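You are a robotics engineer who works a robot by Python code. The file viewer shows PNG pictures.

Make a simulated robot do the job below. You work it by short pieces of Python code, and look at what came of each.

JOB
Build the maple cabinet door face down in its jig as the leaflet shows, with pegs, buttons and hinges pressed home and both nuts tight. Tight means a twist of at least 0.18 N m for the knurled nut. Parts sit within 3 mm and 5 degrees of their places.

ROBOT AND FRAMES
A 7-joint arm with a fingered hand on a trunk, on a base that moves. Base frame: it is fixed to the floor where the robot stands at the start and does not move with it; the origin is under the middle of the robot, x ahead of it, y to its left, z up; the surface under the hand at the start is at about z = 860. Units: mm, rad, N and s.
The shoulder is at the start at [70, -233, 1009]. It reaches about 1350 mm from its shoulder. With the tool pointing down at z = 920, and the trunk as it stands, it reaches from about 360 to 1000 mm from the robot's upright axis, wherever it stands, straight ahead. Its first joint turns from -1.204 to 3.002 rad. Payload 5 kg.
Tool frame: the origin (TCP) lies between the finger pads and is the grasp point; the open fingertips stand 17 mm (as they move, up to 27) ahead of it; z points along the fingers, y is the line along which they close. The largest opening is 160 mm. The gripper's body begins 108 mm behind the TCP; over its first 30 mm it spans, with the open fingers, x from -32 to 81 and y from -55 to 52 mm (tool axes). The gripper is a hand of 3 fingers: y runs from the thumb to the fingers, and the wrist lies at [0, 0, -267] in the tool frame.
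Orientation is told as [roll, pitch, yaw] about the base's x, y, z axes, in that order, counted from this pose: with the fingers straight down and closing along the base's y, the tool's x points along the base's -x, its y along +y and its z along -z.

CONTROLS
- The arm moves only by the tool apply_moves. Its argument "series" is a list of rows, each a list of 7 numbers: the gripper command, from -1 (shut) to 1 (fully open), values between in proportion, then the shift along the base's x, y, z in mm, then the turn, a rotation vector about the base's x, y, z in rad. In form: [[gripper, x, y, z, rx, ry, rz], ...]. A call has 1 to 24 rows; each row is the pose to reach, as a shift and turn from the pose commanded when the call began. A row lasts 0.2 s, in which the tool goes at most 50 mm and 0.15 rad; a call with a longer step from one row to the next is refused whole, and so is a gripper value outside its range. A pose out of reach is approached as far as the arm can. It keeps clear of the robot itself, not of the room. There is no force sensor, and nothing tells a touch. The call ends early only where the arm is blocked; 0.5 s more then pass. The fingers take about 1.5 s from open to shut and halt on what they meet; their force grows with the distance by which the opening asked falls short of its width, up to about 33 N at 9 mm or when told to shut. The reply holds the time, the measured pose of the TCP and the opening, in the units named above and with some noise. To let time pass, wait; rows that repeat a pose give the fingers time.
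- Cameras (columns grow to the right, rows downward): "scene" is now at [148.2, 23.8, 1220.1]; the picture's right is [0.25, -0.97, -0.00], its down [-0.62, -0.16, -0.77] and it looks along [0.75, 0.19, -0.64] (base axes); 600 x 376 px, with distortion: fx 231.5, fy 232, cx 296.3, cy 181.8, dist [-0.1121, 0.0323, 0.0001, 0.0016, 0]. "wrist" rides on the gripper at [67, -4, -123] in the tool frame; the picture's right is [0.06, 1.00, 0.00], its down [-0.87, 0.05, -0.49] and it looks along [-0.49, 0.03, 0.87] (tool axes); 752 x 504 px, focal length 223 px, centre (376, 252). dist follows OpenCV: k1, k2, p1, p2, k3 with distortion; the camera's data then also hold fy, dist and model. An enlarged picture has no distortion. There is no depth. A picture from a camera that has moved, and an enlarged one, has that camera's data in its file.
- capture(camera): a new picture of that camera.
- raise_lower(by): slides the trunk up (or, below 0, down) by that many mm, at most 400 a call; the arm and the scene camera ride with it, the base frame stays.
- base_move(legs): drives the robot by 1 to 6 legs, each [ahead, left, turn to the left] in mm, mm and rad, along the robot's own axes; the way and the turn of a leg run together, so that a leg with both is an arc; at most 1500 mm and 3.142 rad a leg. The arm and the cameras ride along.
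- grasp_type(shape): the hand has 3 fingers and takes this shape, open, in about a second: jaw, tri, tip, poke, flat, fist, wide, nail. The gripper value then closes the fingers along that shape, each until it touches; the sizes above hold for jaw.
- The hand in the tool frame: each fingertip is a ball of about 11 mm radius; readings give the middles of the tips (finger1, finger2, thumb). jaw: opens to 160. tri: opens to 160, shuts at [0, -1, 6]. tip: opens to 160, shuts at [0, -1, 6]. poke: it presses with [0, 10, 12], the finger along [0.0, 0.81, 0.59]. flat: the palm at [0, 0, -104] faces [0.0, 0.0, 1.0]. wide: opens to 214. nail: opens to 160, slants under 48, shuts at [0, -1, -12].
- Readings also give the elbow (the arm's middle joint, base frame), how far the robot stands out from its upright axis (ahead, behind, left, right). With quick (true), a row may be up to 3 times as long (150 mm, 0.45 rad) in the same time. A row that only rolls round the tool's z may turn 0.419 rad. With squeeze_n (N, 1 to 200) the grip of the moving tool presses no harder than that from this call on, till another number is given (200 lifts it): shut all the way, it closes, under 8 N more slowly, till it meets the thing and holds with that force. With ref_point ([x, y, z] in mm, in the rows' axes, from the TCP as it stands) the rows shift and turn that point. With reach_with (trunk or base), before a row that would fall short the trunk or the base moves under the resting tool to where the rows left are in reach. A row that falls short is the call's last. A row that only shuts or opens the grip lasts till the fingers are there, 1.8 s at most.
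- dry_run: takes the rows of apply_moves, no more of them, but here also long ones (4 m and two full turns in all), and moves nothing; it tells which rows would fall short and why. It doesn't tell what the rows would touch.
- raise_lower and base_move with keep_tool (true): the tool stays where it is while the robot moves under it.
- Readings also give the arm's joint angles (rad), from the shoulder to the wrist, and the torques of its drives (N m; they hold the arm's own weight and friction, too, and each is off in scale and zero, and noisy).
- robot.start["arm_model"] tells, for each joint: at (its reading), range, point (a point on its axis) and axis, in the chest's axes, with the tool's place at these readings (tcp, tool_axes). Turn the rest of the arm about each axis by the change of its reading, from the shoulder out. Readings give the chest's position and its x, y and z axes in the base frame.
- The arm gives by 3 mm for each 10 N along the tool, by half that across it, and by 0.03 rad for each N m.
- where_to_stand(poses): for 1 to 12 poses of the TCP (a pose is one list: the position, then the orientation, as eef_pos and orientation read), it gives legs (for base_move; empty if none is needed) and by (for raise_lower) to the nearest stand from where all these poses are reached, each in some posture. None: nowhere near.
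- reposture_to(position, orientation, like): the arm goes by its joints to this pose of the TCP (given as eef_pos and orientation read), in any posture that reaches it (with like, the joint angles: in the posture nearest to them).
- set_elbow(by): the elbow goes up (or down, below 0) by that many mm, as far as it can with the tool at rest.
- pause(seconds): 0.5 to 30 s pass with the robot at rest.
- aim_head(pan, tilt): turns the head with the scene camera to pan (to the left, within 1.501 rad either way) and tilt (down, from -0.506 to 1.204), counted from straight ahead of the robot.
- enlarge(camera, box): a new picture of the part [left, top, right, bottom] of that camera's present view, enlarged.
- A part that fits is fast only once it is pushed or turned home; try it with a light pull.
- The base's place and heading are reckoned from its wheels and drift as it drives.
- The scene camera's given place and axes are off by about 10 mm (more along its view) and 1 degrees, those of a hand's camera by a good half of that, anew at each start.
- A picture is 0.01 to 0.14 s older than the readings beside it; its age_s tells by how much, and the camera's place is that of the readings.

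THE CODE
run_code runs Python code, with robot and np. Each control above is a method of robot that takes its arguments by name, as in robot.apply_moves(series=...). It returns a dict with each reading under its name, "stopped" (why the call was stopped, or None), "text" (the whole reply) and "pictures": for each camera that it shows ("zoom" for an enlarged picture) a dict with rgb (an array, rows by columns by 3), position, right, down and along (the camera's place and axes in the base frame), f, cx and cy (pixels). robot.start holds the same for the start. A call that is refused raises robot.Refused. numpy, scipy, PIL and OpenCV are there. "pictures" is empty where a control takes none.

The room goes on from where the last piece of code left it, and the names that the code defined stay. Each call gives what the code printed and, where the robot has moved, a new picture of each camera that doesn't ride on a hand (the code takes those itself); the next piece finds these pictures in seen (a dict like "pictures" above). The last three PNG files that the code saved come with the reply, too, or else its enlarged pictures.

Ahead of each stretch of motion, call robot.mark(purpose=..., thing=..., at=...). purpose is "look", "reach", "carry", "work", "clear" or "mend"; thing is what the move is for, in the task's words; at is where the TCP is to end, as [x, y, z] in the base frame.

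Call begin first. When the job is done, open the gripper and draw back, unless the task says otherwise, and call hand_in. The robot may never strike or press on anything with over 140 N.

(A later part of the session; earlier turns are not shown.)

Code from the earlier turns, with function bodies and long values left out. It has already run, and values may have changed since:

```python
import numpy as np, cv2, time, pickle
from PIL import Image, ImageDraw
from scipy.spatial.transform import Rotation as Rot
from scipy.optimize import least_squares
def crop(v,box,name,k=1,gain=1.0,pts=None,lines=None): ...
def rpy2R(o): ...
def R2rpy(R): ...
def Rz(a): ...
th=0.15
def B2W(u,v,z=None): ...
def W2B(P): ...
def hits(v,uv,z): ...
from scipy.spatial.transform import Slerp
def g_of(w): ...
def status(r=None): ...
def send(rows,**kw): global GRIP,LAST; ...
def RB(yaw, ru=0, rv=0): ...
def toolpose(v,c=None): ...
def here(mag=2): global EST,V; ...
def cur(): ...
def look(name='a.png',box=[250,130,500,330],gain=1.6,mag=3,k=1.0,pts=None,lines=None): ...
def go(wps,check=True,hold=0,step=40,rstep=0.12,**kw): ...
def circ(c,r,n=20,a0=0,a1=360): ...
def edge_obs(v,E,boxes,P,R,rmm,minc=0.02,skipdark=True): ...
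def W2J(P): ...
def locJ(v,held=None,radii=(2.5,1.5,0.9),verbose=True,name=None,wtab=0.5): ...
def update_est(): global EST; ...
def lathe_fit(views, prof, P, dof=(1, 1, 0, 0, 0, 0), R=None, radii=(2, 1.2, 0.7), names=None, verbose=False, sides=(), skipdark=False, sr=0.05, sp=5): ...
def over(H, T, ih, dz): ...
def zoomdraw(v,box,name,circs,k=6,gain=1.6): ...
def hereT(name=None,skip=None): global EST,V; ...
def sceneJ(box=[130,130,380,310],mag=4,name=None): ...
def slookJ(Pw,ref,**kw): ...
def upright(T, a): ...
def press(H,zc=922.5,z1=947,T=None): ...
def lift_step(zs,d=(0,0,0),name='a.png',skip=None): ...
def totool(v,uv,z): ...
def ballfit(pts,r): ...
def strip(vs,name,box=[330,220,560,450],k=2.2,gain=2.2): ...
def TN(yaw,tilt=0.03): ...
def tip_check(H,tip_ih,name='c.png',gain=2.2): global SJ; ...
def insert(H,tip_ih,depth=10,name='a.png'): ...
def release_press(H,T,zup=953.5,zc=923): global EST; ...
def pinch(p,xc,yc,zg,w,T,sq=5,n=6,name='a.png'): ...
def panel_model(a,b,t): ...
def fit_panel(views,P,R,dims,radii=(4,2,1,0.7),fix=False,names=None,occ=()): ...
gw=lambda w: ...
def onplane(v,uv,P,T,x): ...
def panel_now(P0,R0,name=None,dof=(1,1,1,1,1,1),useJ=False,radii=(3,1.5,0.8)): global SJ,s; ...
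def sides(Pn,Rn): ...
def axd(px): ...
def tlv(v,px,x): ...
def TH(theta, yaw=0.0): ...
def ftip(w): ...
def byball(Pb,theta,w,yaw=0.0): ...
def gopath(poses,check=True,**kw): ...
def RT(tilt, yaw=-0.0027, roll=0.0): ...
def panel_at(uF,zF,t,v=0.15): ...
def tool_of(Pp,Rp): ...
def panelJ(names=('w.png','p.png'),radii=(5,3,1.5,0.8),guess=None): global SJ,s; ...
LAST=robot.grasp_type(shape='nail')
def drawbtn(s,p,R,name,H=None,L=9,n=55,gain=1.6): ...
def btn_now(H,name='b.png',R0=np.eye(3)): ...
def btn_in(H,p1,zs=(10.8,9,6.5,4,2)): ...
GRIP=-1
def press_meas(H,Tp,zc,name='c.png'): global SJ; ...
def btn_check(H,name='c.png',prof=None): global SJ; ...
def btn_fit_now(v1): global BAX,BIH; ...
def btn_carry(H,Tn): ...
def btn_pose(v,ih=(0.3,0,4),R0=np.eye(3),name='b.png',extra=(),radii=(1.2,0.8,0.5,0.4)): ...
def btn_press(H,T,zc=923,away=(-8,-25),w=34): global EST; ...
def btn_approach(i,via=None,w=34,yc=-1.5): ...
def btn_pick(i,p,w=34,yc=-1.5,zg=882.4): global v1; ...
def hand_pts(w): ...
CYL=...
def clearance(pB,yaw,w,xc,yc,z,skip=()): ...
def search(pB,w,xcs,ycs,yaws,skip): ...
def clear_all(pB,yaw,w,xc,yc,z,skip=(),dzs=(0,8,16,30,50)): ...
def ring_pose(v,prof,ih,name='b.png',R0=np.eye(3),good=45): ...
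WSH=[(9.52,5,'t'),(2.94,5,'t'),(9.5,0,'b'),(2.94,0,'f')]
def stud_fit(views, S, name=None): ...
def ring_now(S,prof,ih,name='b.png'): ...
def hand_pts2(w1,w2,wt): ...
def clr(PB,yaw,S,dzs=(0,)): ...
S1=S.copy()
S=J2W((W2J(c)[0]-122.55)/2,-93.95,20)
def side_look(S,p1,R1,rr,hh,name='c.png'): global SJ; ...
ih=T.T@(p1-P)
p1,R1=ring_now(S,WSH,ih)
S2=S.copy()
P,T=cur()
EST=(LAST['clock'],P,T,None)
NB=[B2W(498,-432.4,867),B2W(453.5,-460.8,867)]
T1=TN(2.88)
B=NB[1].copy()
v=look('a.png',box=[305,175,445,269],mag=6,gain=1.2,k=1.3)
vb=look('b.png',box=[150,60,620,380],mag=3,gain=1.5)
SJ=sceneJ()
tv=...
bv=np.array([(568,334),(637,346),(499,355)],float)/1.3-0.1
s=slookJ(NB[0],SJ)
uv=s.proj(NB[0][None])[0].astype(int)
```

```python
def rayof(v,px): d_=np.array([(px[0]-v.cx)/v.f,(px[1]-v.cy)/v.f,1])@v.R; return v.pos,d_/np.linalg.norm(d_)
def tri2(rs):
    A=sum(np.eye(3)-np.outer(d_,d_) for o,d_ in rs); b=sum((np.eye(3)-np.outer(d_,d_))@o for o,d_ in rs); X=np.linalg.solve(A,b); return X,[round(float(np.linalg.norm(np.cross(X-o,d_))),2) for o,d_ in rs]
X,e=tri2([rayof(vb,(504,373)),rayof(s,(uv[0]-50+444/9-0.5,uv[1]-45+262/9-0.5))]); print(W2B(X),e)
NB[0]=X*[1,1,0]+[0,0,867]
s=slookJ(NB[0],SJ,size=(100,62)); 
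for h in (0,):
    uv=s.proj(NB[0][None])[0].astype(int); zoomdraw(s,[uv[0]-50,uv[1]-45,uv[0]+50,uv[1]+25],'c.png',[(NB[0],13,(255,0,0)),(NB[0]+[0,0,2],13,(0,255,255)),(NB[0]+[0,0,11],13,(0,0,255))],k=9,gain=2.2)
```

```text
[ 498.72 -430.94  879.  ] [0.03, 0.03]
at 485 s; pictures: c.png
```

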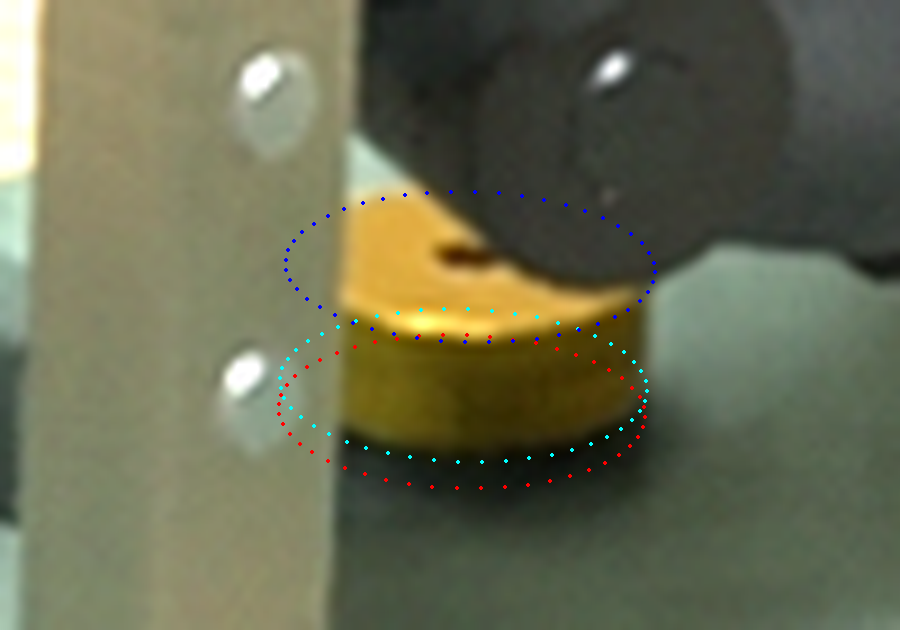

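```python
def nut_edges(v,P,R):
    C=R.T@(v.pos-P); E=[]; Rr=13.04
    for k in range(12):
        a=np.array([np.cos(k*np.pi/6),np.sin(k*np.pi/6),0])*Rr; b=np.array([np.cos((k+1)*np.pi/6),np.sin((k+1)*np.pi/6),0])*Rr; t=(b-a)/np.linalg.norm(b-a); m=(a+b)/2; n=m/np.linalg.norm(m)
        for f in (0.17,0.39,0.61,0.83):
            E.append([*(a+(b-a)*f+[0,0,11.5]),*t])
            if n@(C-m)>0.25*np.hypot(C[0],C[1]): E.append([*(a+(b-a)*f+[0,0,2.7]),*t])
    return np.array(E)
def nut_fit(views,P,R,dof=(1,1,1,1,1,1),radii=(1.2,0.7,0.45),sr=0.2,sp=2.5):
    dof=np.array(dof,bool); P0,R0=np.array(P,float),R.copy(); x=np.zeros(dof.sum()); pri=np.array([sp]*3+[sr*100]*2+[50])[dof]
    def pose(x):
        y=np.zeros(6);y[dof]=x; return P0+y[:3],R0@Rot.from_rotvec(y[3:]*1e-2).as_matrix()
    for q in radii:
        O=[edge_obs(v,nut_edges(v,P,R),[],P,R,q,skipdark=False) for v in views]
        def f(x):
            P_,R_=pose(x); r=np.concatenate([((v.proj(P_+o[:,:3]@R_.T)-o[:,3:5])*o[:,5:7]).sum(1)/o[:,7]*(0.5 if v.cam=='scene' else 1) for v,o in zip(views,O)])/max(0.12,q/5)
            return np.r_[np.sign(r)*np.sqrt(np.log1p(r*r)),x/pri]
        x=least_squares(f,x).x; P,R=pose(x)
    v=views[0]; o=edge_obs(v,nut_edges(v,P,R),[],P,R,0.3,minc=0.01,skipdark=False); dd=((v.proj(P+o[:,:3]@R.T)-o[:,3:5])*o[:,5:7]).sum(1)/o[:,7]
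    return P,R,np.exp(-(dd/0.1)**2).sum()
def nut_pose(v,P0,dof=(1,1,1,1,1,1),name='b.png',R0=np.eye(3),offs=((0,0,0),(1.3,0,0),(-1.3,0,0),(0,1.3,0),(0,-1.3,0)),good=45):
    best=None; Pv,Tv=toolpose(v)
    for o in offs:
        for a in (0,0.175,0.35):
            r=nut_fit([v],P0+Tv@np.array(o,float)*np.array(dof[:3]),R0@Rz(a),dof)
            if best is None or r[2]>best[2]: best=r
        if best[2]>good: break
    P,R,sc=nut_fit([v],best[0],best[1],dof,radii=(0.45,0.3))
    ang=(np.arctan2(R[1,0],R[0,0])-th)%(np.pi/6)
    print('   nut score %.0f B'%sc,W2B(P),'axis(B)',W2B(R[:,2]*1000).round(0),'angle mod 30 = %.1f'%np.degrees(ang),'in tool',Tv.T@(P-Pv),'axis in tool',(Tv.T@R[:,2]).round(3).tolist())
    if name:
        uv=v.proj(P+nut_edges(v,P,R)[:,:3]@R.T); c=(uv.min(0)+uv.max(0))/2; h=(uv.max(0)-uv.min(0)).max()*0.85; lo=(c-h).astype(int); k=620/int(2*h); im=crop(v,[*lo,*(lo+int(2*h))],name,k,1.2); dr=ImageDraw.Draw(im)
        for a in (uv-lo+.5)*k: dr.ellipse([a[0]-1.3,a[1]-1.3,a[0]+1.3,a[1]+1.3],fill=(255,0,255))
        im.save(name)
    return P,R
p,Rn_=nut_pose(v,B2W(452.3,-461,867),dof=(1,1,0,0,0,1),name='a.png')
T=TN(2.88,0.02); P,_=cur(); Pg=p-T@np.array([0.2,0.8,0]); Pg[2]=873.3
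gopath([(Pg+[0,0,z],T,g_of(35)) for z in (14,8,3,0)]+[(Pg+[0,0,-0.1*(i%2)],T,-1) for i in range(6)],check=False,squeeze_n=5)
tp=np.array(LAST['fingertips']); print('gap',tp[:2,1].mean()-tp[2,1])
here(); v1=look(None,box=[312,195,437,285],mag=6); P,T=cur(); p1,R1=nut_pose(v1,P+T@[0.2,0.8,6.3])
```

```text
nut score 36 B [ 452.29 -460.97  867.  ] axis(B) [   0.    0. 1000.] angle mod 30 = 21.7 in tool [-0.06 -0.23 25.86] axis in tool [-0.0, 0.035, -0.999]
rows 10 max step 6.0 rot 0.016
t 488.1 B [ 449.28 -459.5   873.8 ] rpy [0.012, -0.002] yaw-th 2.874 w 13.7 q [ 2.17  0.14 -2.42  1.13 -1.14  0.83 -2.62] elbowB [  16. -328. 1300.] stop None
   tips [[15.1, 15.7, -10.9], [-15.5, 16.2, -11.0], [0.1, -21.1, -13.2]] tq [72.15, 1.2, 13.54, -13.96, 0.15, -0.17, 0.0] chest z 1010.1
gap 37.05
   loc n=73 med 0.25 adj [-0.82  1.18  0.79 -0.92  2.98 -1.48] sd [0.27 0.18 0.07 0.88 1.77 0.57]
   HERE B [ 452.52 -459.28  874.27] tilt [13.9 -6. ] yaw-th 2.8760
   nut score 41 B [ 452.94 -459.74  868.41] axis(B) [  -2.   17. 1000.] angle mod 30 = 22.2 in tool [0.56 0.25 5.86] axis in tool [-0.013, -0.002, -1.0]
at 488 s; pictures: scene, a.png, b.png
```

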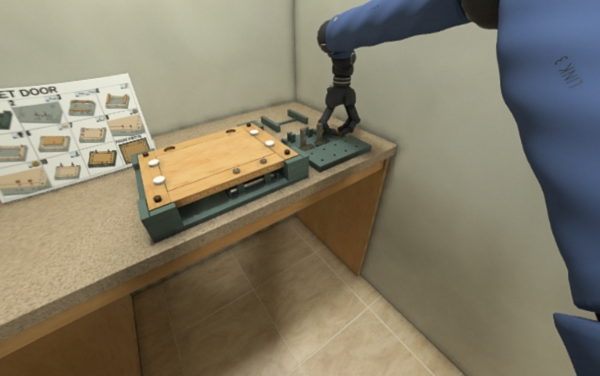

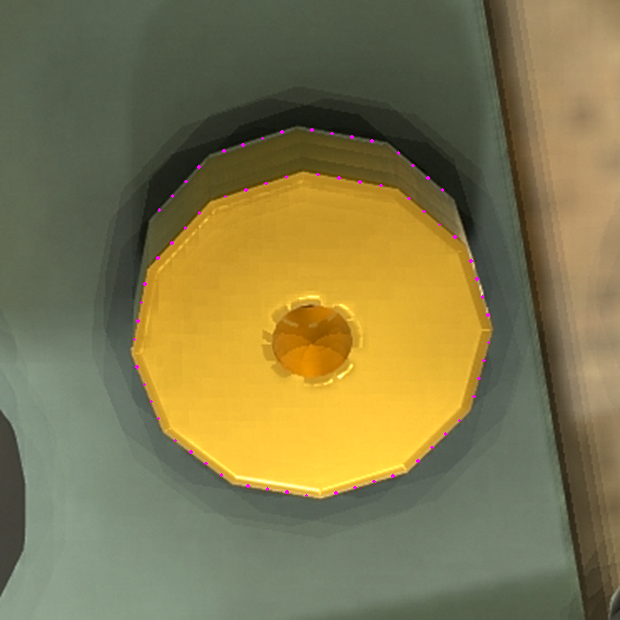

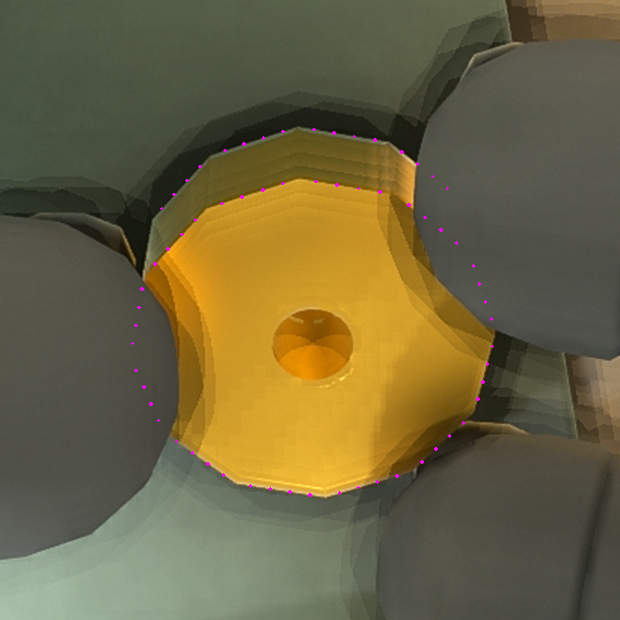

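```python
robot.mark(purpose='carry',thing='knurled nut',at=list(map(float,S1+[0,0,20])))
send([[-1,0,0,z,0,0,0] for z in (2,6,13,22,30)]); status()
here(); v1=look(None,box=[312,195,437,285],mag=6); P,T=cur(); p1,R1=nut_pose(v1,P+T@[0.3,0.3,6.5]); NIH=T.T@(p1-P); NAX=T.T@R1[:,2]
CYL.pop('nut2',None)
def nut_carry(S,yaw):
    P,T=cur(); Tn=upright(RB(yaw),NAX); y0=(R2rpy(T)[2]-th)%(2*np.pi); dv=(P-S)*[1,1,0]; dv/=np.linalg.norm(dv)
    go([(P*[1,1,0]+[0,0,950],T,-1,26),(P*[1,1,0]+[0,0,976]-dv*22,RB(y0+0.12),-1,26),(over(S,Tn,NIH,44)+dv*30,RB(yaw-0.1),-1),(over(S,Tn,NIH,30),Tn,-1,22),(over(S,Tn,NIH,18),Tn,-1,9)],step=44,rstep=0.14)
    return nut_now(S)
def nut_now(S,name='b.png',ih=None):
    global SJ
    here(); locJ(V); update_est(); v1=look(None,box=[312,195,437,285],mag=6); P,T=cur()
    p1,R1=nut_pose(v1,P+T@(NIH if ih is None else ih),name=name); print('   nut - stud',W2J(p1)-W2J(S)); return p1,R1
if abs(NIH[2]-6.5)<3 and NAX[2]<-0.99:
    p1,R1=nut_carry(S1,4.0); side_look(S1,p1,R1,13,11.5)
```

```text
t 489.5 B [ 447.67 -459.46  905.  ] rpy [0.012, 0.0] yaw-th 2.874 w 13.1 q [ 2.2   0.12 -2.44  1.1  -1.17  0.87 -2.65] elbowB [  18. -312. 1315.] stop None
   tips [[15.1, 15.9, -12.3], [-15.5, 16.2, -11.0], [0.1, -21.1, -13.2]] tq [72.7, 1.1, 12.99, -14.85, 0.18, -0.18, -0.12] chest z 1010.1
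   loc n=115 med 0.16 adj [ 1.35  0.97 -0.1   0.76  3.   -0.52] sd [0.1  0.18 0.06 0.67 0.48 0.35]
   HERE B [ 453.13 -459.37  905.4 ] tilt [14.4 -4.8] yaw-th 2.8763
   nut score 32 B [ 453.22 -460.4   898.84] axis(B) [ 19. 107. 994.] angle mod 30 = 23.3 in tool [0.39 0.87 6.57] axis in tool [-0.015, -0.094, -0.995]
t 493.2 B [346.7  -13.36 957.4 ] rpy [-0.097, -0.011] yaw-th -2.285 w 13.0 q [ 2.44  0.05 -2.02  1.76 -0.99  0.87 -2.92] elbowB [ -29. -216. 1429.] stop None
   tips [[15.1, 15.9, -12.3], [-15.0, 16.9, -12.5], [0.1, -21.1, -13.2]] tq [50.94, 12.03, 17.05, -13.94, 0.31, -0.06, 0.01] chest z 1008.9
   loc n=23 med 0.10 adj [-0.11  0.1   1.4   2.44 -0.06  1.69] sd [0.68 0.38 0.37 0.96 1.39 1.  ]
   HERE B [349.89 -13.44 959.27] tilt [-95.2 -10.3] yaw-th -2.2830
   locJ wrist n 198 med 0.12 table 23 1.76 adj [-0.6  -3.31 -3.39 -3.27 -5.22  3.49] sd [0.09 0.15 0.15 0.51 0.41 0.26]
   HERE(J) [-123.41  -19.74   41.58] tilt [-87.8 -12.4] yaw-J -2.2786
   nut score 27 B [349.62 -17.79 947.  ] axis(B) [   5.   -1. 1000.] angle mod 30 = 27.3 in tool [0.05 0.81 7.53] axis in tool [-0.01, -0.083, -0.997]
   nut - stud [-0.79 -3.27 14.  ]
   locJ scene n 746 med 0.18 table 260 0.08 adj [ 1.03 -0.93  0.34  0.33  0.54  0.07] sd [0.11 0.16 0.12 0.12 0.11 0.19]
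at 493 s; pictures: scene, b.png, c.png
```

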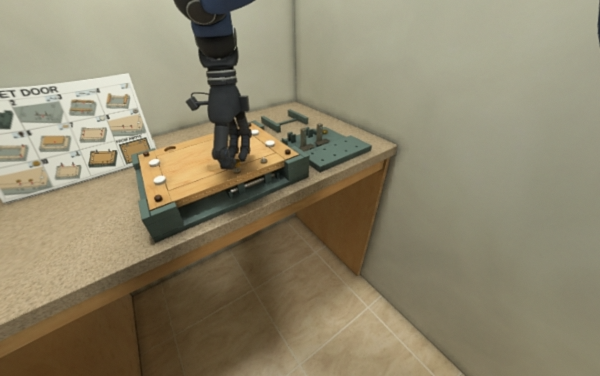

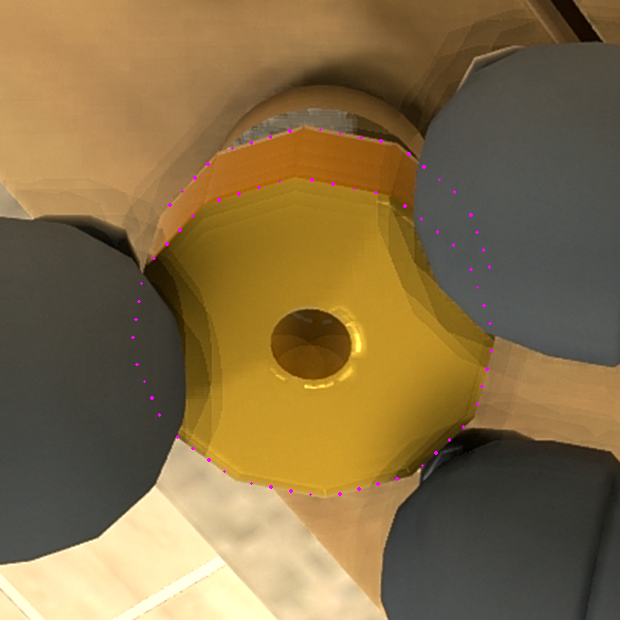

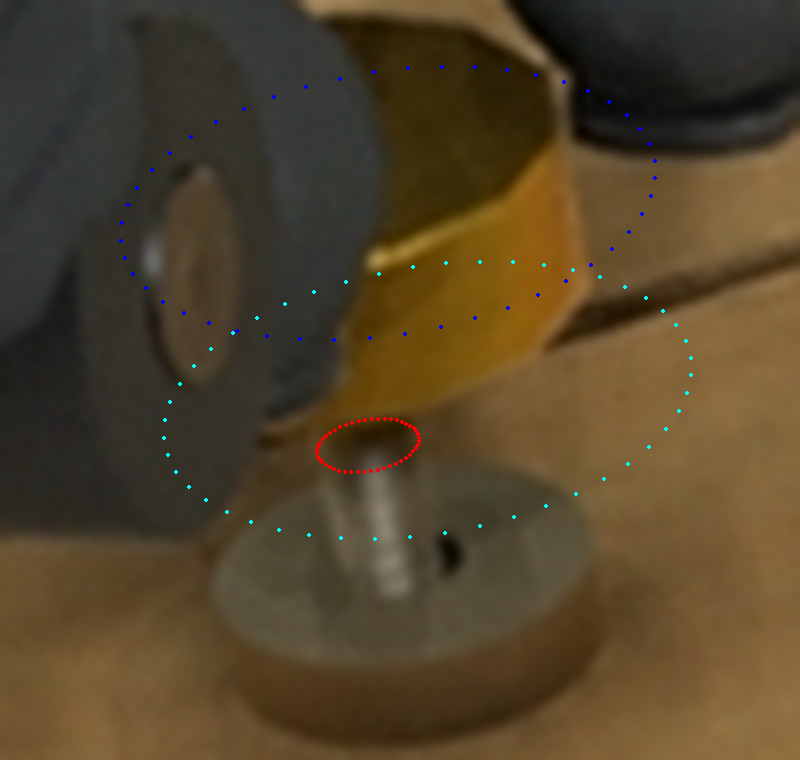

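```python
V.extra=np.zeros(6); V.mm=np.zeros((0,4)); locJ(V,name='j.png'); update_est()
v1=look(None,box=[312,185,437,285],mag=6); P,T=cur(); p1,R1=nut_pose(v1,P+T@NIH); print('nut - stud',W2J(p1)-W2J(S1))
s=slookJ(S1,SJ); W1p,_=lathe_fit([s],WSH[:1]+WSH[2:3],S1,verbose=True); print('washer (scene)',W2J(W1p))
Ww,_=lathe_fit([v1],[(9.52,5,'b'),(9.5,0,'b')],W1p,verbose=True,radii=(2,1.2,0.6)); print('washer (wrist)',W2J(Ww))
side_look(S1,p1,R1,13,11.5);
```

```text
locJ wrist n 151 med 0.17 table 0 0.00 adj [-0.72 -1.39 -2.12 -3.36 -6.07  5.87] sd [0.11 0.2  0.16 0.68 0.48 0.35]
   HERE(J) [-123.01  -17.97   42.82] tilt [-87. -12.] yaw-J -2.2762
   nut score 30 B [350.2  -15.85 948.53] axis(B) [  -1.   -6. 1000.] angle mod 30 = 27.7 in tool [0.29 0.8  7.25] axis in tool [-0.017, -0.083, -0.996]
nut - stud [-0.22 -1.32 15.53]
   lathe n [37] med [0.09] B [350.08 -14.97 933.  ] axis(B) [   0.    0. 1000.]
washer (scene) [-122.87  -17.05   20.  ]
   lathe n [21] med [0.04] B [349.03 -15.89 933.  ] axis(B) [   0.    0. 1000.]
washer (wrist) [-123.92  -17.98   20.  ]
   locJ scene n 742 med 0.17 table 264 0.08 adj [ 1.05 -0.94  0.31  0.33  0.52  0.08] sd [0.11 0.16 0.11 0.12 0.11 0.19]
at 493 s; pictures: j.png, b.png, c.png
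```

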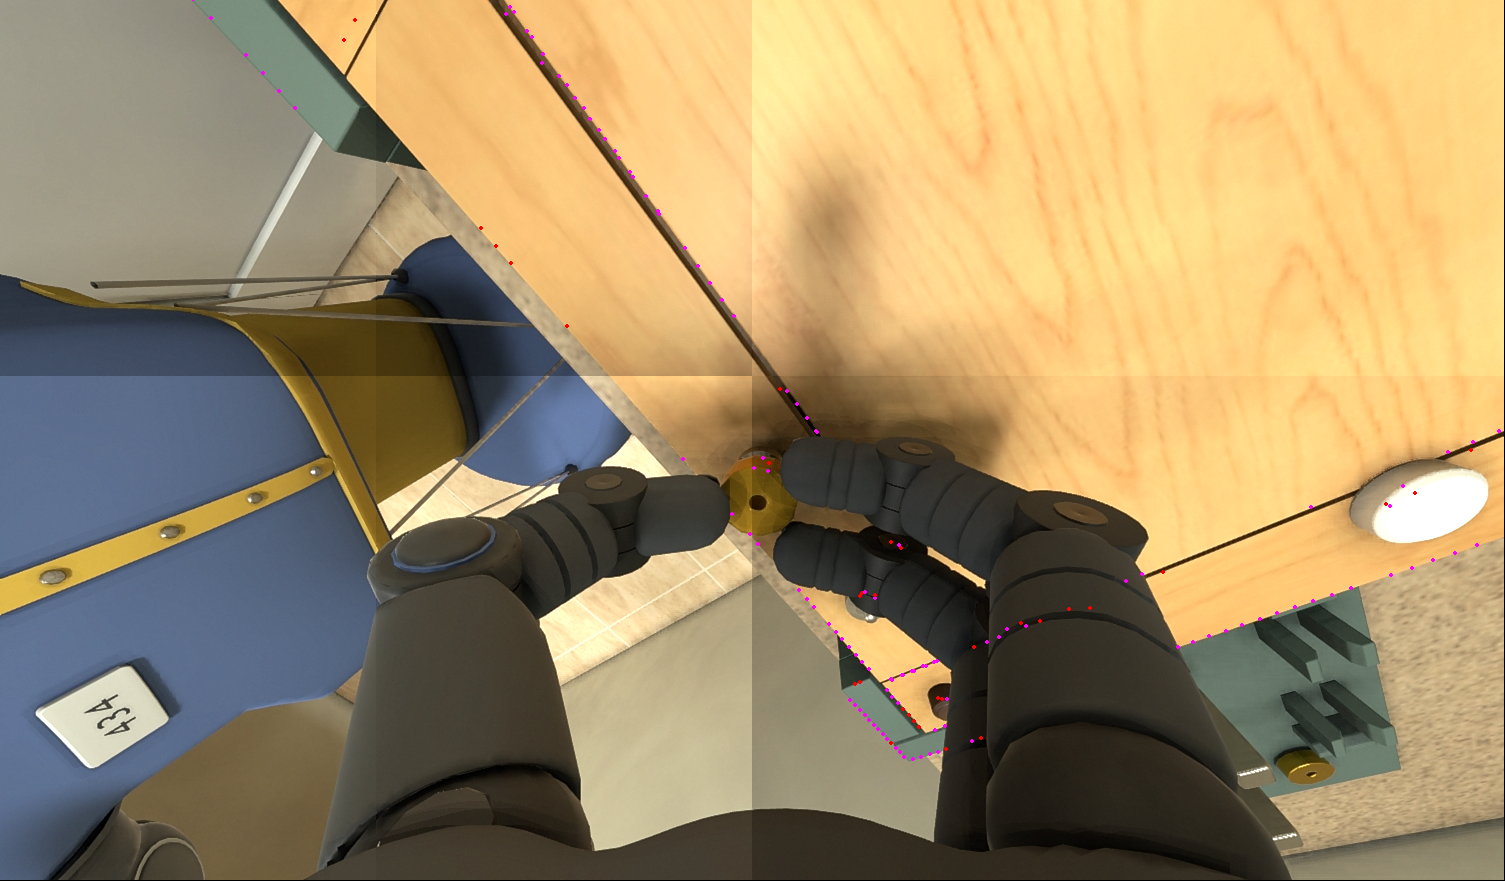

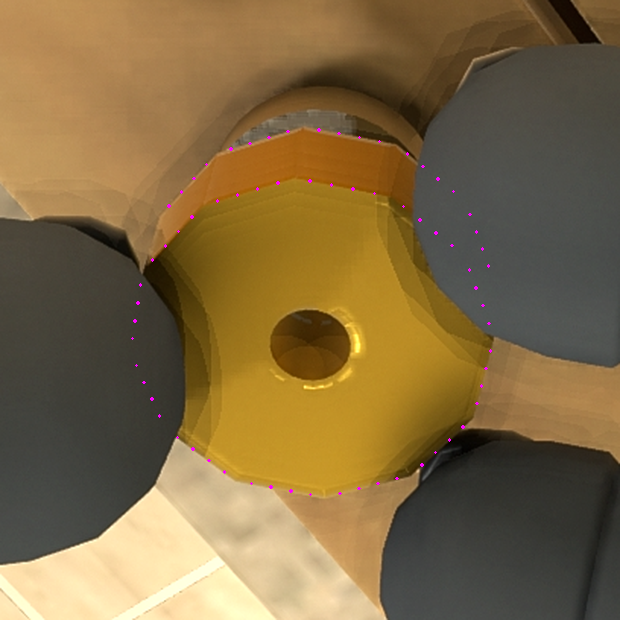

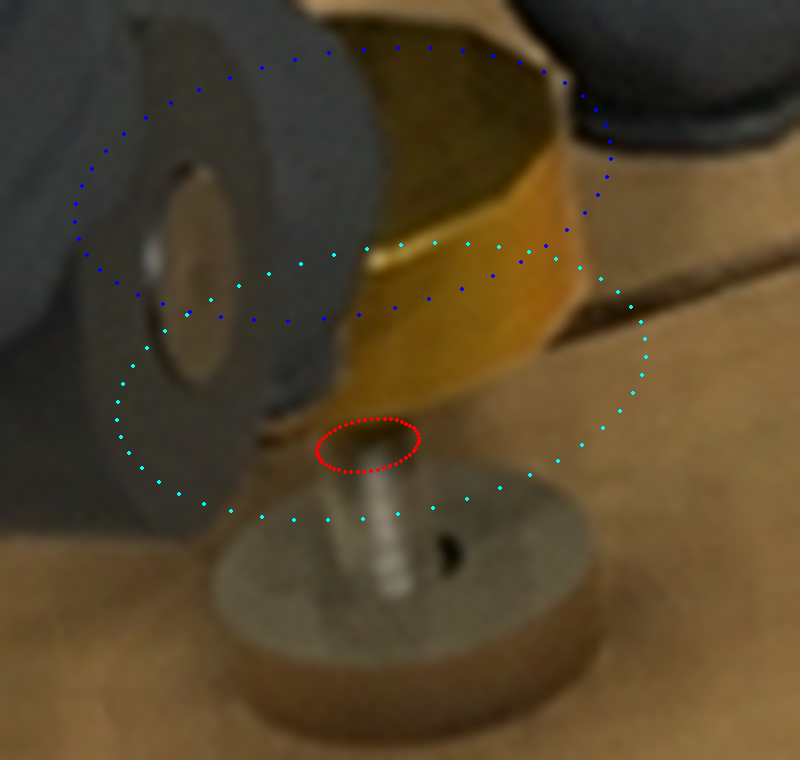

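```python
def nut_joint(S,Wp,ih,name='c.png',R0=None):
    global EST,SJ
    EST=None; v1=look(None,box=[312,185,437,285],mag=6); P,T=toolpose(v1)
    p1,R1=nut_pose(v1,P+T@ih); SJ=sceneJ(); s=slookJ(S,SJ); pos0=v1.pos.copy(); t=np.zeros(3)
    best=None
    for t0 in [(0,0,0),(0,1.5,0),(0,-1.5,0),(0,0,1.5),(0,0,-1.5)]:
        t=B2W(*t0)
        for q in (1.5,0.9,0.5):
            v1.pos=pos0+t; C=v1.pos-Wp; a=np.degrees(np.arctan2(C[1],C[0]))
            Ew=np.vstack([circ((0,0,5),9.52,16,a-40,a+40),circ((0,0,0),9.5,16,a-55,a+55)])
            X=Wp+Ew[:,:3]; uv=v1.proj(X); hull=cv2.convexHull(v1.proj(p1+t+nut_edges(v1,p1+t,R1)[:,:3]@R1.T).astype(np.float32))
            Ew=Ew[[cv2.pointPolygonTest(hull,tuple(map(float,u_)),True)<-5 for u_ in uv]]
            ow=edge_obs(v1,Ew,[],Wp,np.eye(3),q,skipdark=False) if len(Ew) else np.zeros((0,8))
            En=nut_edges(s,p1+t,R1); on=edge_obs(s,En,[],p1+t,R1,q,skipdark=False,minc=0.05)
            def f(x,raw=False):
                v1.pos=pos0+x
                r1=((v1.proj(Wp+ow[:,:3])-ow[:,3:5])*ow[:,5:7]).sum(1)/ow[:,7] if len(ow) else np.zeros(0); r2=((s.proj(p1+x+on[:,:3]@R1.T)-on[:,3:5])*on[:,5:7]).sum(1)/on[:,7]
                if raw: return r1,r2
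                r=np.r_[r1,r2]/max(0.15,q/5); return np.r_[np.sign(r)*np.sqrt(np.log1p(r*r)),x/1.2]
            t=least_squares(f,t).x
        r1,r2=f(t,True); sc=np.exp(-(r1/0.15)**2).sum()+np.exp(-(r2/0.2)**2).sum()
        if best is None or sc>best[0]: best=(sc,t.copy(),len(r1),len(r2))
    t=best[1]; v1.pos=pos0+t; EST=(LAST['clock'],P+t,T,v1); p1=p1+t
    print('   joint score %.0f n'%best[0],best[2:],'shift',W2B(t),'nut - stud',W2J(p1)-W2J(S),'TCP - stud',W2J(P+t)-W2J(S))
    uv=s.proj(S[None])[0].astype(int); box=[uv[0]-55,uv[1]-90,uv[0]+55,uv[1]+20]; k=7; im=crop(s,box,name,k,gain=1.8); dr=ImageDraw.Draw(im)
    for a in (s.proj(p1+nut_edges(s,p1,R1)[:,:3]@R1.T)-box[:2]+.5)*k: dr.ellipse([a[0]-2,a[1]-2,a[0]+2,a[1]+2],fill=(255,0,255))
    im.save(name); return p1,R1
p1,R1=nut_joint(S1,W1p,NIH)
```

```text
nut score 32 B [350.02 -13.69 950.72] axis(B) [   8.  -12. 1000.] angle mod 30 = 27.0 in tool [0.28 0.76 7.25] axis in tool [-0.016, -0.08, -0.997]
   locJ scene n 753 med 0.18 table 260 0.08 adj [ 1.02 -0.97  0.35  0.34  0.55  0.11] sd [0.11 0.16 0.12 0.12 0.11 0.19]
   joint score 39 n (28, 22) shift [ 1.74 -0.75 -0.41] nut - stud [ 1.34  0.09 17.31] TCP - stud [ 1.17  0.   24.6 ]
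at 493 s; pictures: b.png, c.png
```

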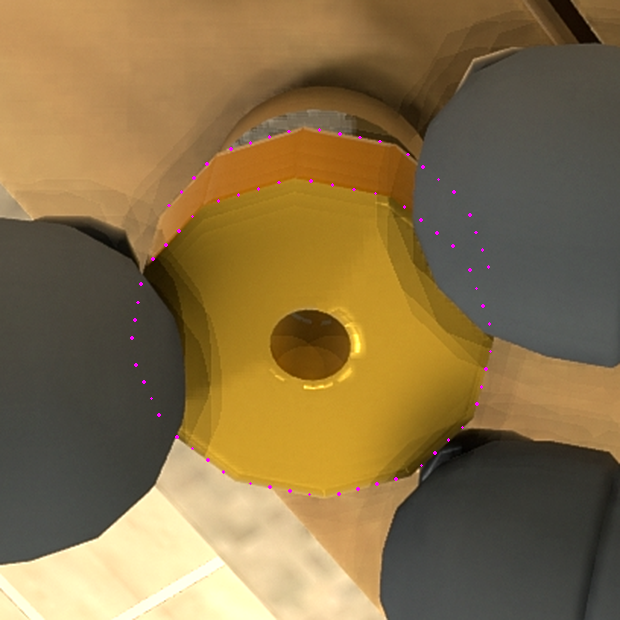

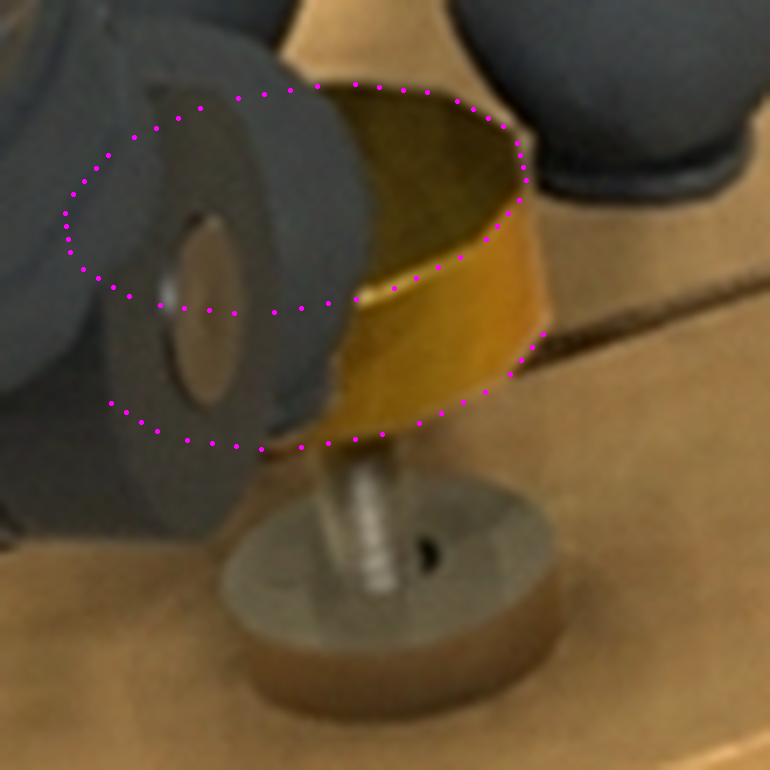

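```python
P,T=cur(); ih=T.T@(p1-P); NIH=ih.copy(); Sg=S1+B2W(0.1,0,0)
gopath([(over(Sg,T,ih,z),T,-1) for z in (16.2,14.5,12.5,10.5,9.0)],check=False)
p1,R1=nut_joint(S1,W1p,NIH)
```

```text
rows 5 max step 2.0 rot 0.000
t 494.4 B [344.76 -13.47 949.7 ] rpy [-0.096, -0.011] yaw-th -2.285 w 11.6 q [ 2.43  0.06 -2.02  1.77 -0.98  0.86 -2.91] elbowB [ -27. -222. 1425.] stop None
   tips [[15.5, 16.1, -11.7], [-14.8, 15.4, -11.8], [0.1, -21.1, -13.2]] tq [49.06, 10.97, 16.14, -11.73, 0.1, -0.01, 0.04] chest z 1008.9
   nut score 35 B [350.77 -14.93 940.92] axis(B) [  -6.   -9. 1000.] angle mod 30 = 26.4 in tool [0.64 0.88 8.12] axis in tool [-0.021, -0.092, -0.996]
   locJ scene n 720 med 0.18 table 266 0.07 adj [ 1.15 -0.68  0.21  0.26  0.57 -0.12] sd [0.12 0.16 0.12 0.12 0.11 0.19]
   joint score 18 n (10, 30) shift [ 0.21 -0.99  0.01] nut - stud [ 0.57 -1.4   7.93] TCP - stud [ 0.12 -1.74 16.1 ]
at 494 s; pictures: scene, b.png, c.png
```

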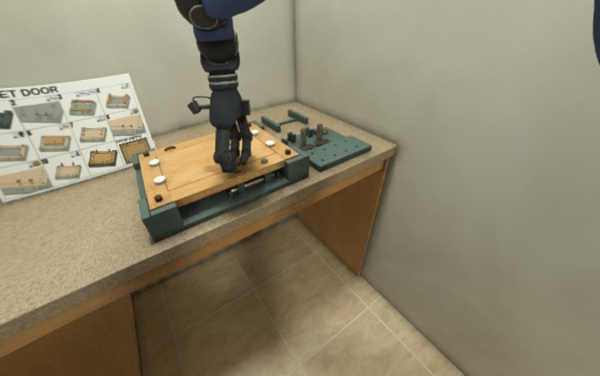

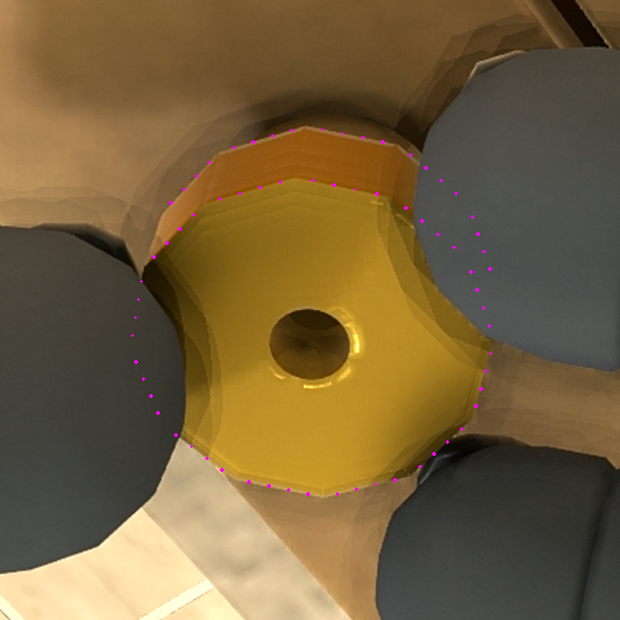

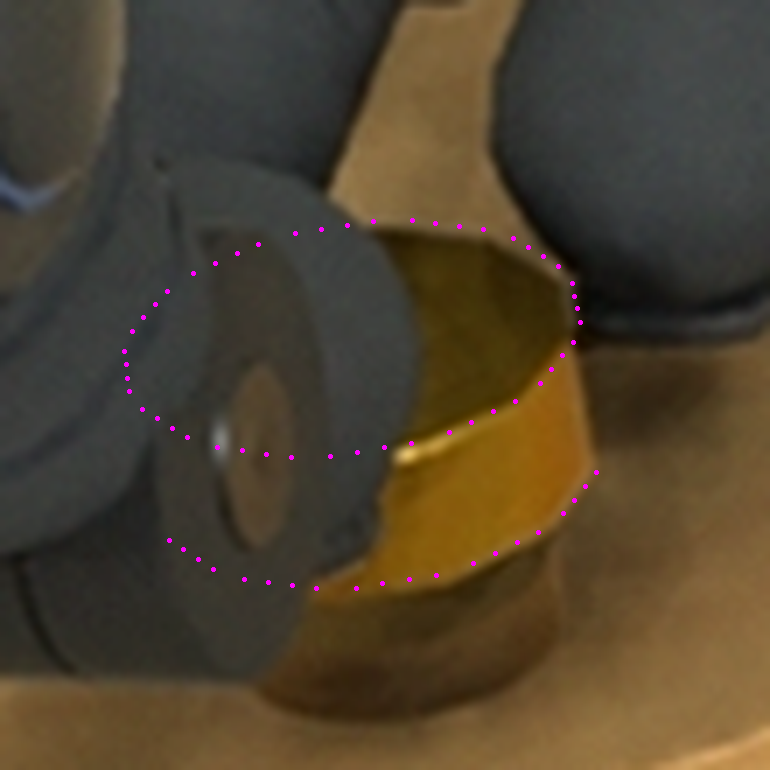

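```python
P,T=cur(); robot.mark(purpose='work',thing='knurled nut',at=list(map(float,S1+[0,0,13.5])))
send([[g_of(32),0,0,0,0,0,0]],squeeze_n=200); EST=(LAST['clock'],P,T,None)
Tz=RB(4.0); mid=Slerp([0,1],Rot.from_matrix([T,Tz]))([0.5])[0].as_matrix(); Pz=S1+B2W(0.2,-0.4,13.5)
gopath([((P+Pz)/2,mid,GRIP),(Pz,Tz,GRIP)],check=False)
def nut_seat(S,h,name='c.png',wname='b.png'):
    # the nut stands upright on the stud: its height from the scene camera, then the hand's place from the nut
    global EST,SJ
    EST=None; v1=look(None,box=[312,185,437,285],mag=6); P,T=toolpose(v1)
    pw,Rw=nut_pose(v1,S+[0,0,h],name=wname,offs=((0,0,0),(1.3,0,0),(-1.3,0,0),(0,1.3,0),(0,-1.3,0),(1.3,1.3,0),(-1.3,-1.3,0),(1.3,-1.3,0),(-1.3,1.3,0)),good=40)
    SJ=sceneJ(); s=slookJ(S,SJ); Ru=Rz(np.arctan2(Rw[1,0],Rw[0,0])); best=None
    for dz in (-1.5,0,1.5):
        for dv in (-1,0,1):
            r=nut_fit([s],S+B2W(0,dv,h+dz),Ru,dof=(0,1,1,0,0,0),radii=(1.0,0.6))
            if best is None or r[2]>best[2]: best=r
    ps=best[0]; print('   scene: nut - stud',W2J(ps)-W2J(S),'score %.0f'%best[2],' hand - nut',W2B(P-pw))
    uv=s.proj(S[None])[0].astype(int); box=[uv[0]-55,uv[1]-70,uv[0]+55,uv[1]+20]; k=7; im=crop(s,box,name,k,gain=1.8); dr=ImageDraw.Draw(im)
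    for a in (s.proj(ps+nut_edges(s,ps,Ru)[:,:3]@Ru.T)-box[:2]+.5)*k: dr.ellipse([a[0]-2,a[1]-2,a[0]+2,a[1]+2],fill=(255,0,255))
    im.save(name); EST=(LAST['clock'],P-pw+ps,T,None); return ps,Rw,T.T@(pw-P)
ps,Rw,ih=nut_seat(S1,7)
```

```text
rows 2 max step 1.5 rot 0.047
t 497.3 B [345.57 -14.1  945.3 ] rpy [-0.002, 0.0] yaw-th -2.288 w 31.3 q [ 2.45  0.06 -2.    1.83 -0.97  0.75 -2.86] elbowB [ -36. -216. 1432.] stop None
   tips [[15.2, 27.0, -11.6], [-15.0, 26.2, -11.9], [0.1, -29.0, -13.7]] tq [49.4, 10.65, 17.05, -12.59, 0.4, -0.22, 0.01] chest z 1008.9
   nut score 51 B [350.36 -14.91 939.93] axis(B) [ -12.   -4. 1000.] angle mod 30 = 27.0 in tool [0.17 0.24 3.01] axis in tool [-0.013, -0.009, -1.0]
   locJ scene n 729 med 0.17 table 263 0.07 adj [ 1.08 -0.58  0.27  0.24  0.49 -0.21] sd [0.12 0.16 0.12 0.12 0.11 0.19]
   scene: nut - stud [ 0.03 -0.81  8.25] score 13  hand - nut [-0.28  0.03  3.02]
at 497 s; pictures: scene, b.png, c.png
```

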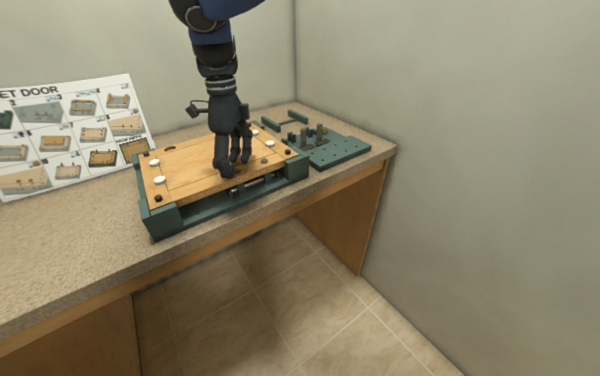

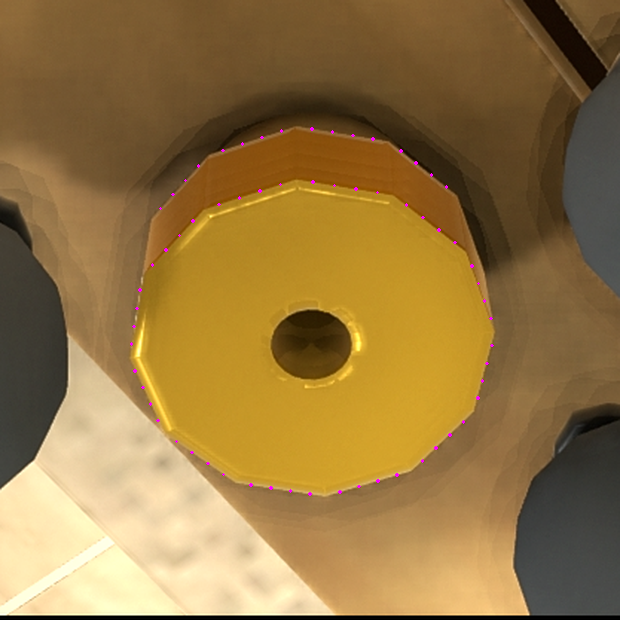

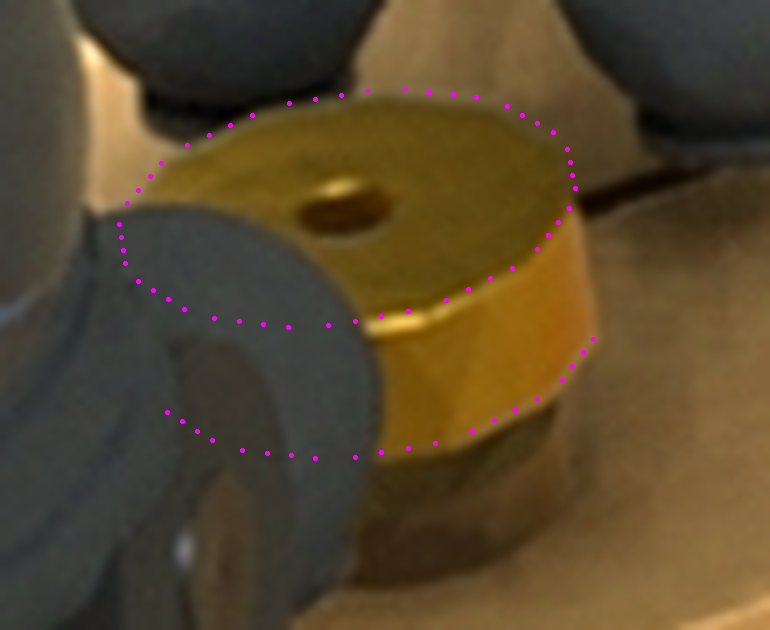

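```python
def roll_rows(ang,g,step=0.4,dz=0.0,dxy=(0,0)):
    # ang > 0 turns clockwise seen from above (about the tool's own z)
    z=rpy2R(LAST['orientation'])[:,2]; n=int(np.ceil(abs(ang)/step)); k=np.ones(n+1); k[0]=k[-1]=0.5; f=np.cumsum(k)/k.sum()
    return [[g,float(dxy[0]*x),float(dxy[1]*x),float(dz*x),*map(float,z*ang*x)] for x in f]
send([[-1,0,0,1.5,0,0,0],[-1,0,0,1.4,0,0,0],[-1,0,0,1.5,0,0,0],[-1,0,0,1.4,0,0,0]],squeeze_n=10); status()
q7=LAST['joint angles'][6]; rows=roll_rows(2.86-q7,-1); print(robot.dry_run(series=rows)['text'][:200])
send(rows); status(); print(LAST["joints allow a turn about the tool's z of"])
ps,Rw,ih=nut_seat(S1,7)
```

```text
t 498.6 B [343.95 -14.16 945.8 ] rpy [-0.002, 0.0] yaw-th -2.288 w 14.3 q [ 2.45  0.06 -2.    1.83 -0.97  0.76 -2.86] elbowB [ -38. -219. 1434.] stop None
   tips [[14.8, 15.7, -10.7], [-15.7, 17.2, -11.0], [-0.2, -20.8, -12.3]] tq [48.74, 9.79, 16.77, -11.46, 0.49, 0.08, 0.0] chest z 1008.9
every row is in reach
fingertips at the last pose, as now bent (base frame): [[359.0, 54.0, 957.0], [360.0, 24.0, 957.0], [322.0, 39.0, 959.0]]
t 502.4 B [344.72 -12.35 946.3 ] rpy [-0.001, 0.005] yaw-th -1.721 w 12.6 q [ 2.25  0.12 -1.75  1.79 -1.32  0.63  2.75] elbowB [  -0. -285. 1356.] stop None
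   tips [[15.2, 14.4, -11.6], [-15.7, 17.2, -11.0], [-0.2, -20.8, -12.3]] tq [53.85, 9.5, 18.97, -10.3, -0.44, -0.46, -0.02] chest z 1007.5
[0.175, -6.283]
   nut score 38 B [349.69 -14.82 939.99] axis(B) [ -20.   -8. 1000.] angle mod 30 = 1.0 in tool [-0.22  0.35  5.65] axis in tool [-0.006, -0.019, -1.0]
   locJ scene n 756 med 0.18 table 260 0.08 adj [ 0.89 -1.    0.36  0.38  0.54  0.13] sd [0.11 0.16 0.11 0.12 0.11 0.19]
   scene: nut - stud [-0.09  0.39  6.9 ] score 15  hand - nut [-0.32  0.24  5.65]
at 502 s; pictures: scene, b.png, c.png
```

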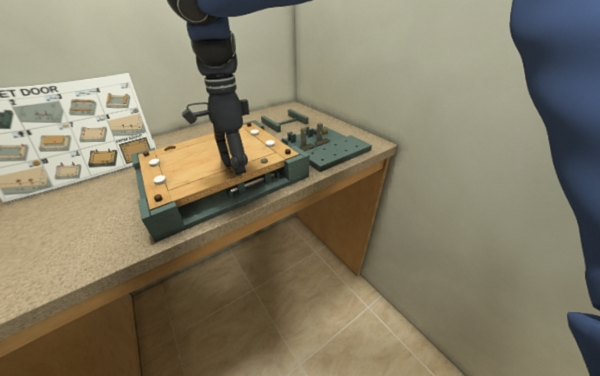

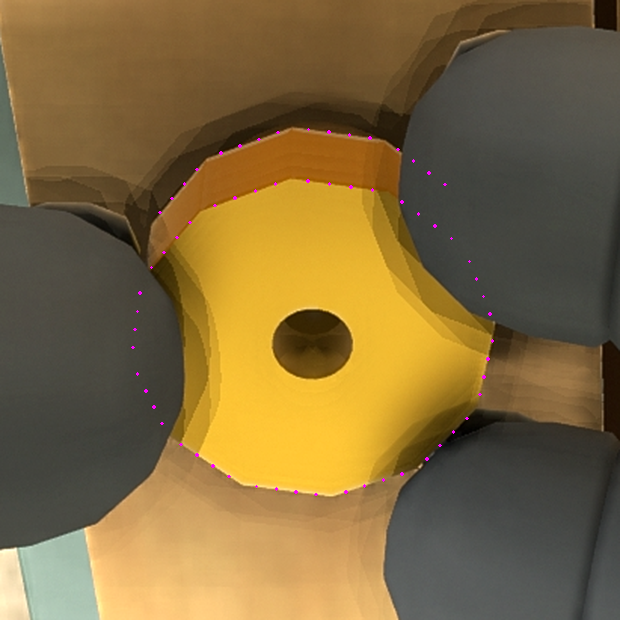

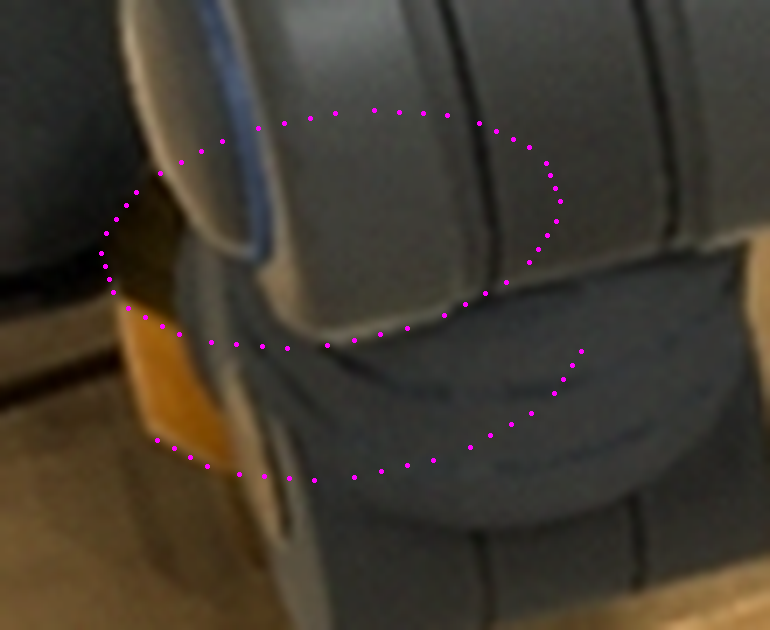

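```python
def rewind(S,q_to=-2.85,dz=0.0,dxy=(0,0),w=32):
    send([[g_of(w),0,0,0,0,0,0]],squeeze_n=200)
    send(roll_rows(q_to-LAST['joint angles'][6],g_of(w),dz=dz,dxy=dxy)); status()
def grip_nut(sq,n=4,d=(0,0,0)):
    send([[-1,float(d[0]),float(d[1]),float(d[2])-0.1*(i%2),0,0,0] for i in range(n)],squeeze_n=sq); status()
rewind(S1,dz=-1.2)
ps,Rw,ih=nut_seat(S1,6.8)
```

```text
t 507.7 B [344.44 -12.21 945.9 ] rpy [-0.007, 0.003] yaw-th -2.400 w 31.8 q [ 2.75 -0.13 -2.42  1.87 -0.24  0.87 -2.45] elbowB [ -82.  -55. 1510.] stop None
   tips [[15.2, 27.2, -11.2], [-15.0, 26.7, -12.1], [0.3, -27.4, -13.0]] tq [40.72, 16.5, 5.08, -15.66, 0.28, -0.15, -0.02] chest z 1009.4
   nut score 59 B [349.89 -13.11 939.82] axis(B) [ -27.    1. 1000.] angle mod 30 = 1.2 in tool [0.68 0.28 4.34] axis in tool [-0.015, -0.025, -1.0]
   locJ scene n 742 med 0.17 table 258 0.07 adj [ 0.97 -1.19  0.41  0.52  0.58  0.14] sd [0.11 0.16 0.11 0.11 0.11 0.18]
   scene: nut - stud [0.05 0.31 6.6 ] score 15  hand - nut [-0.69 -0.28  4.34]
at 508 s; pictures: scene, b.png, c.png
```

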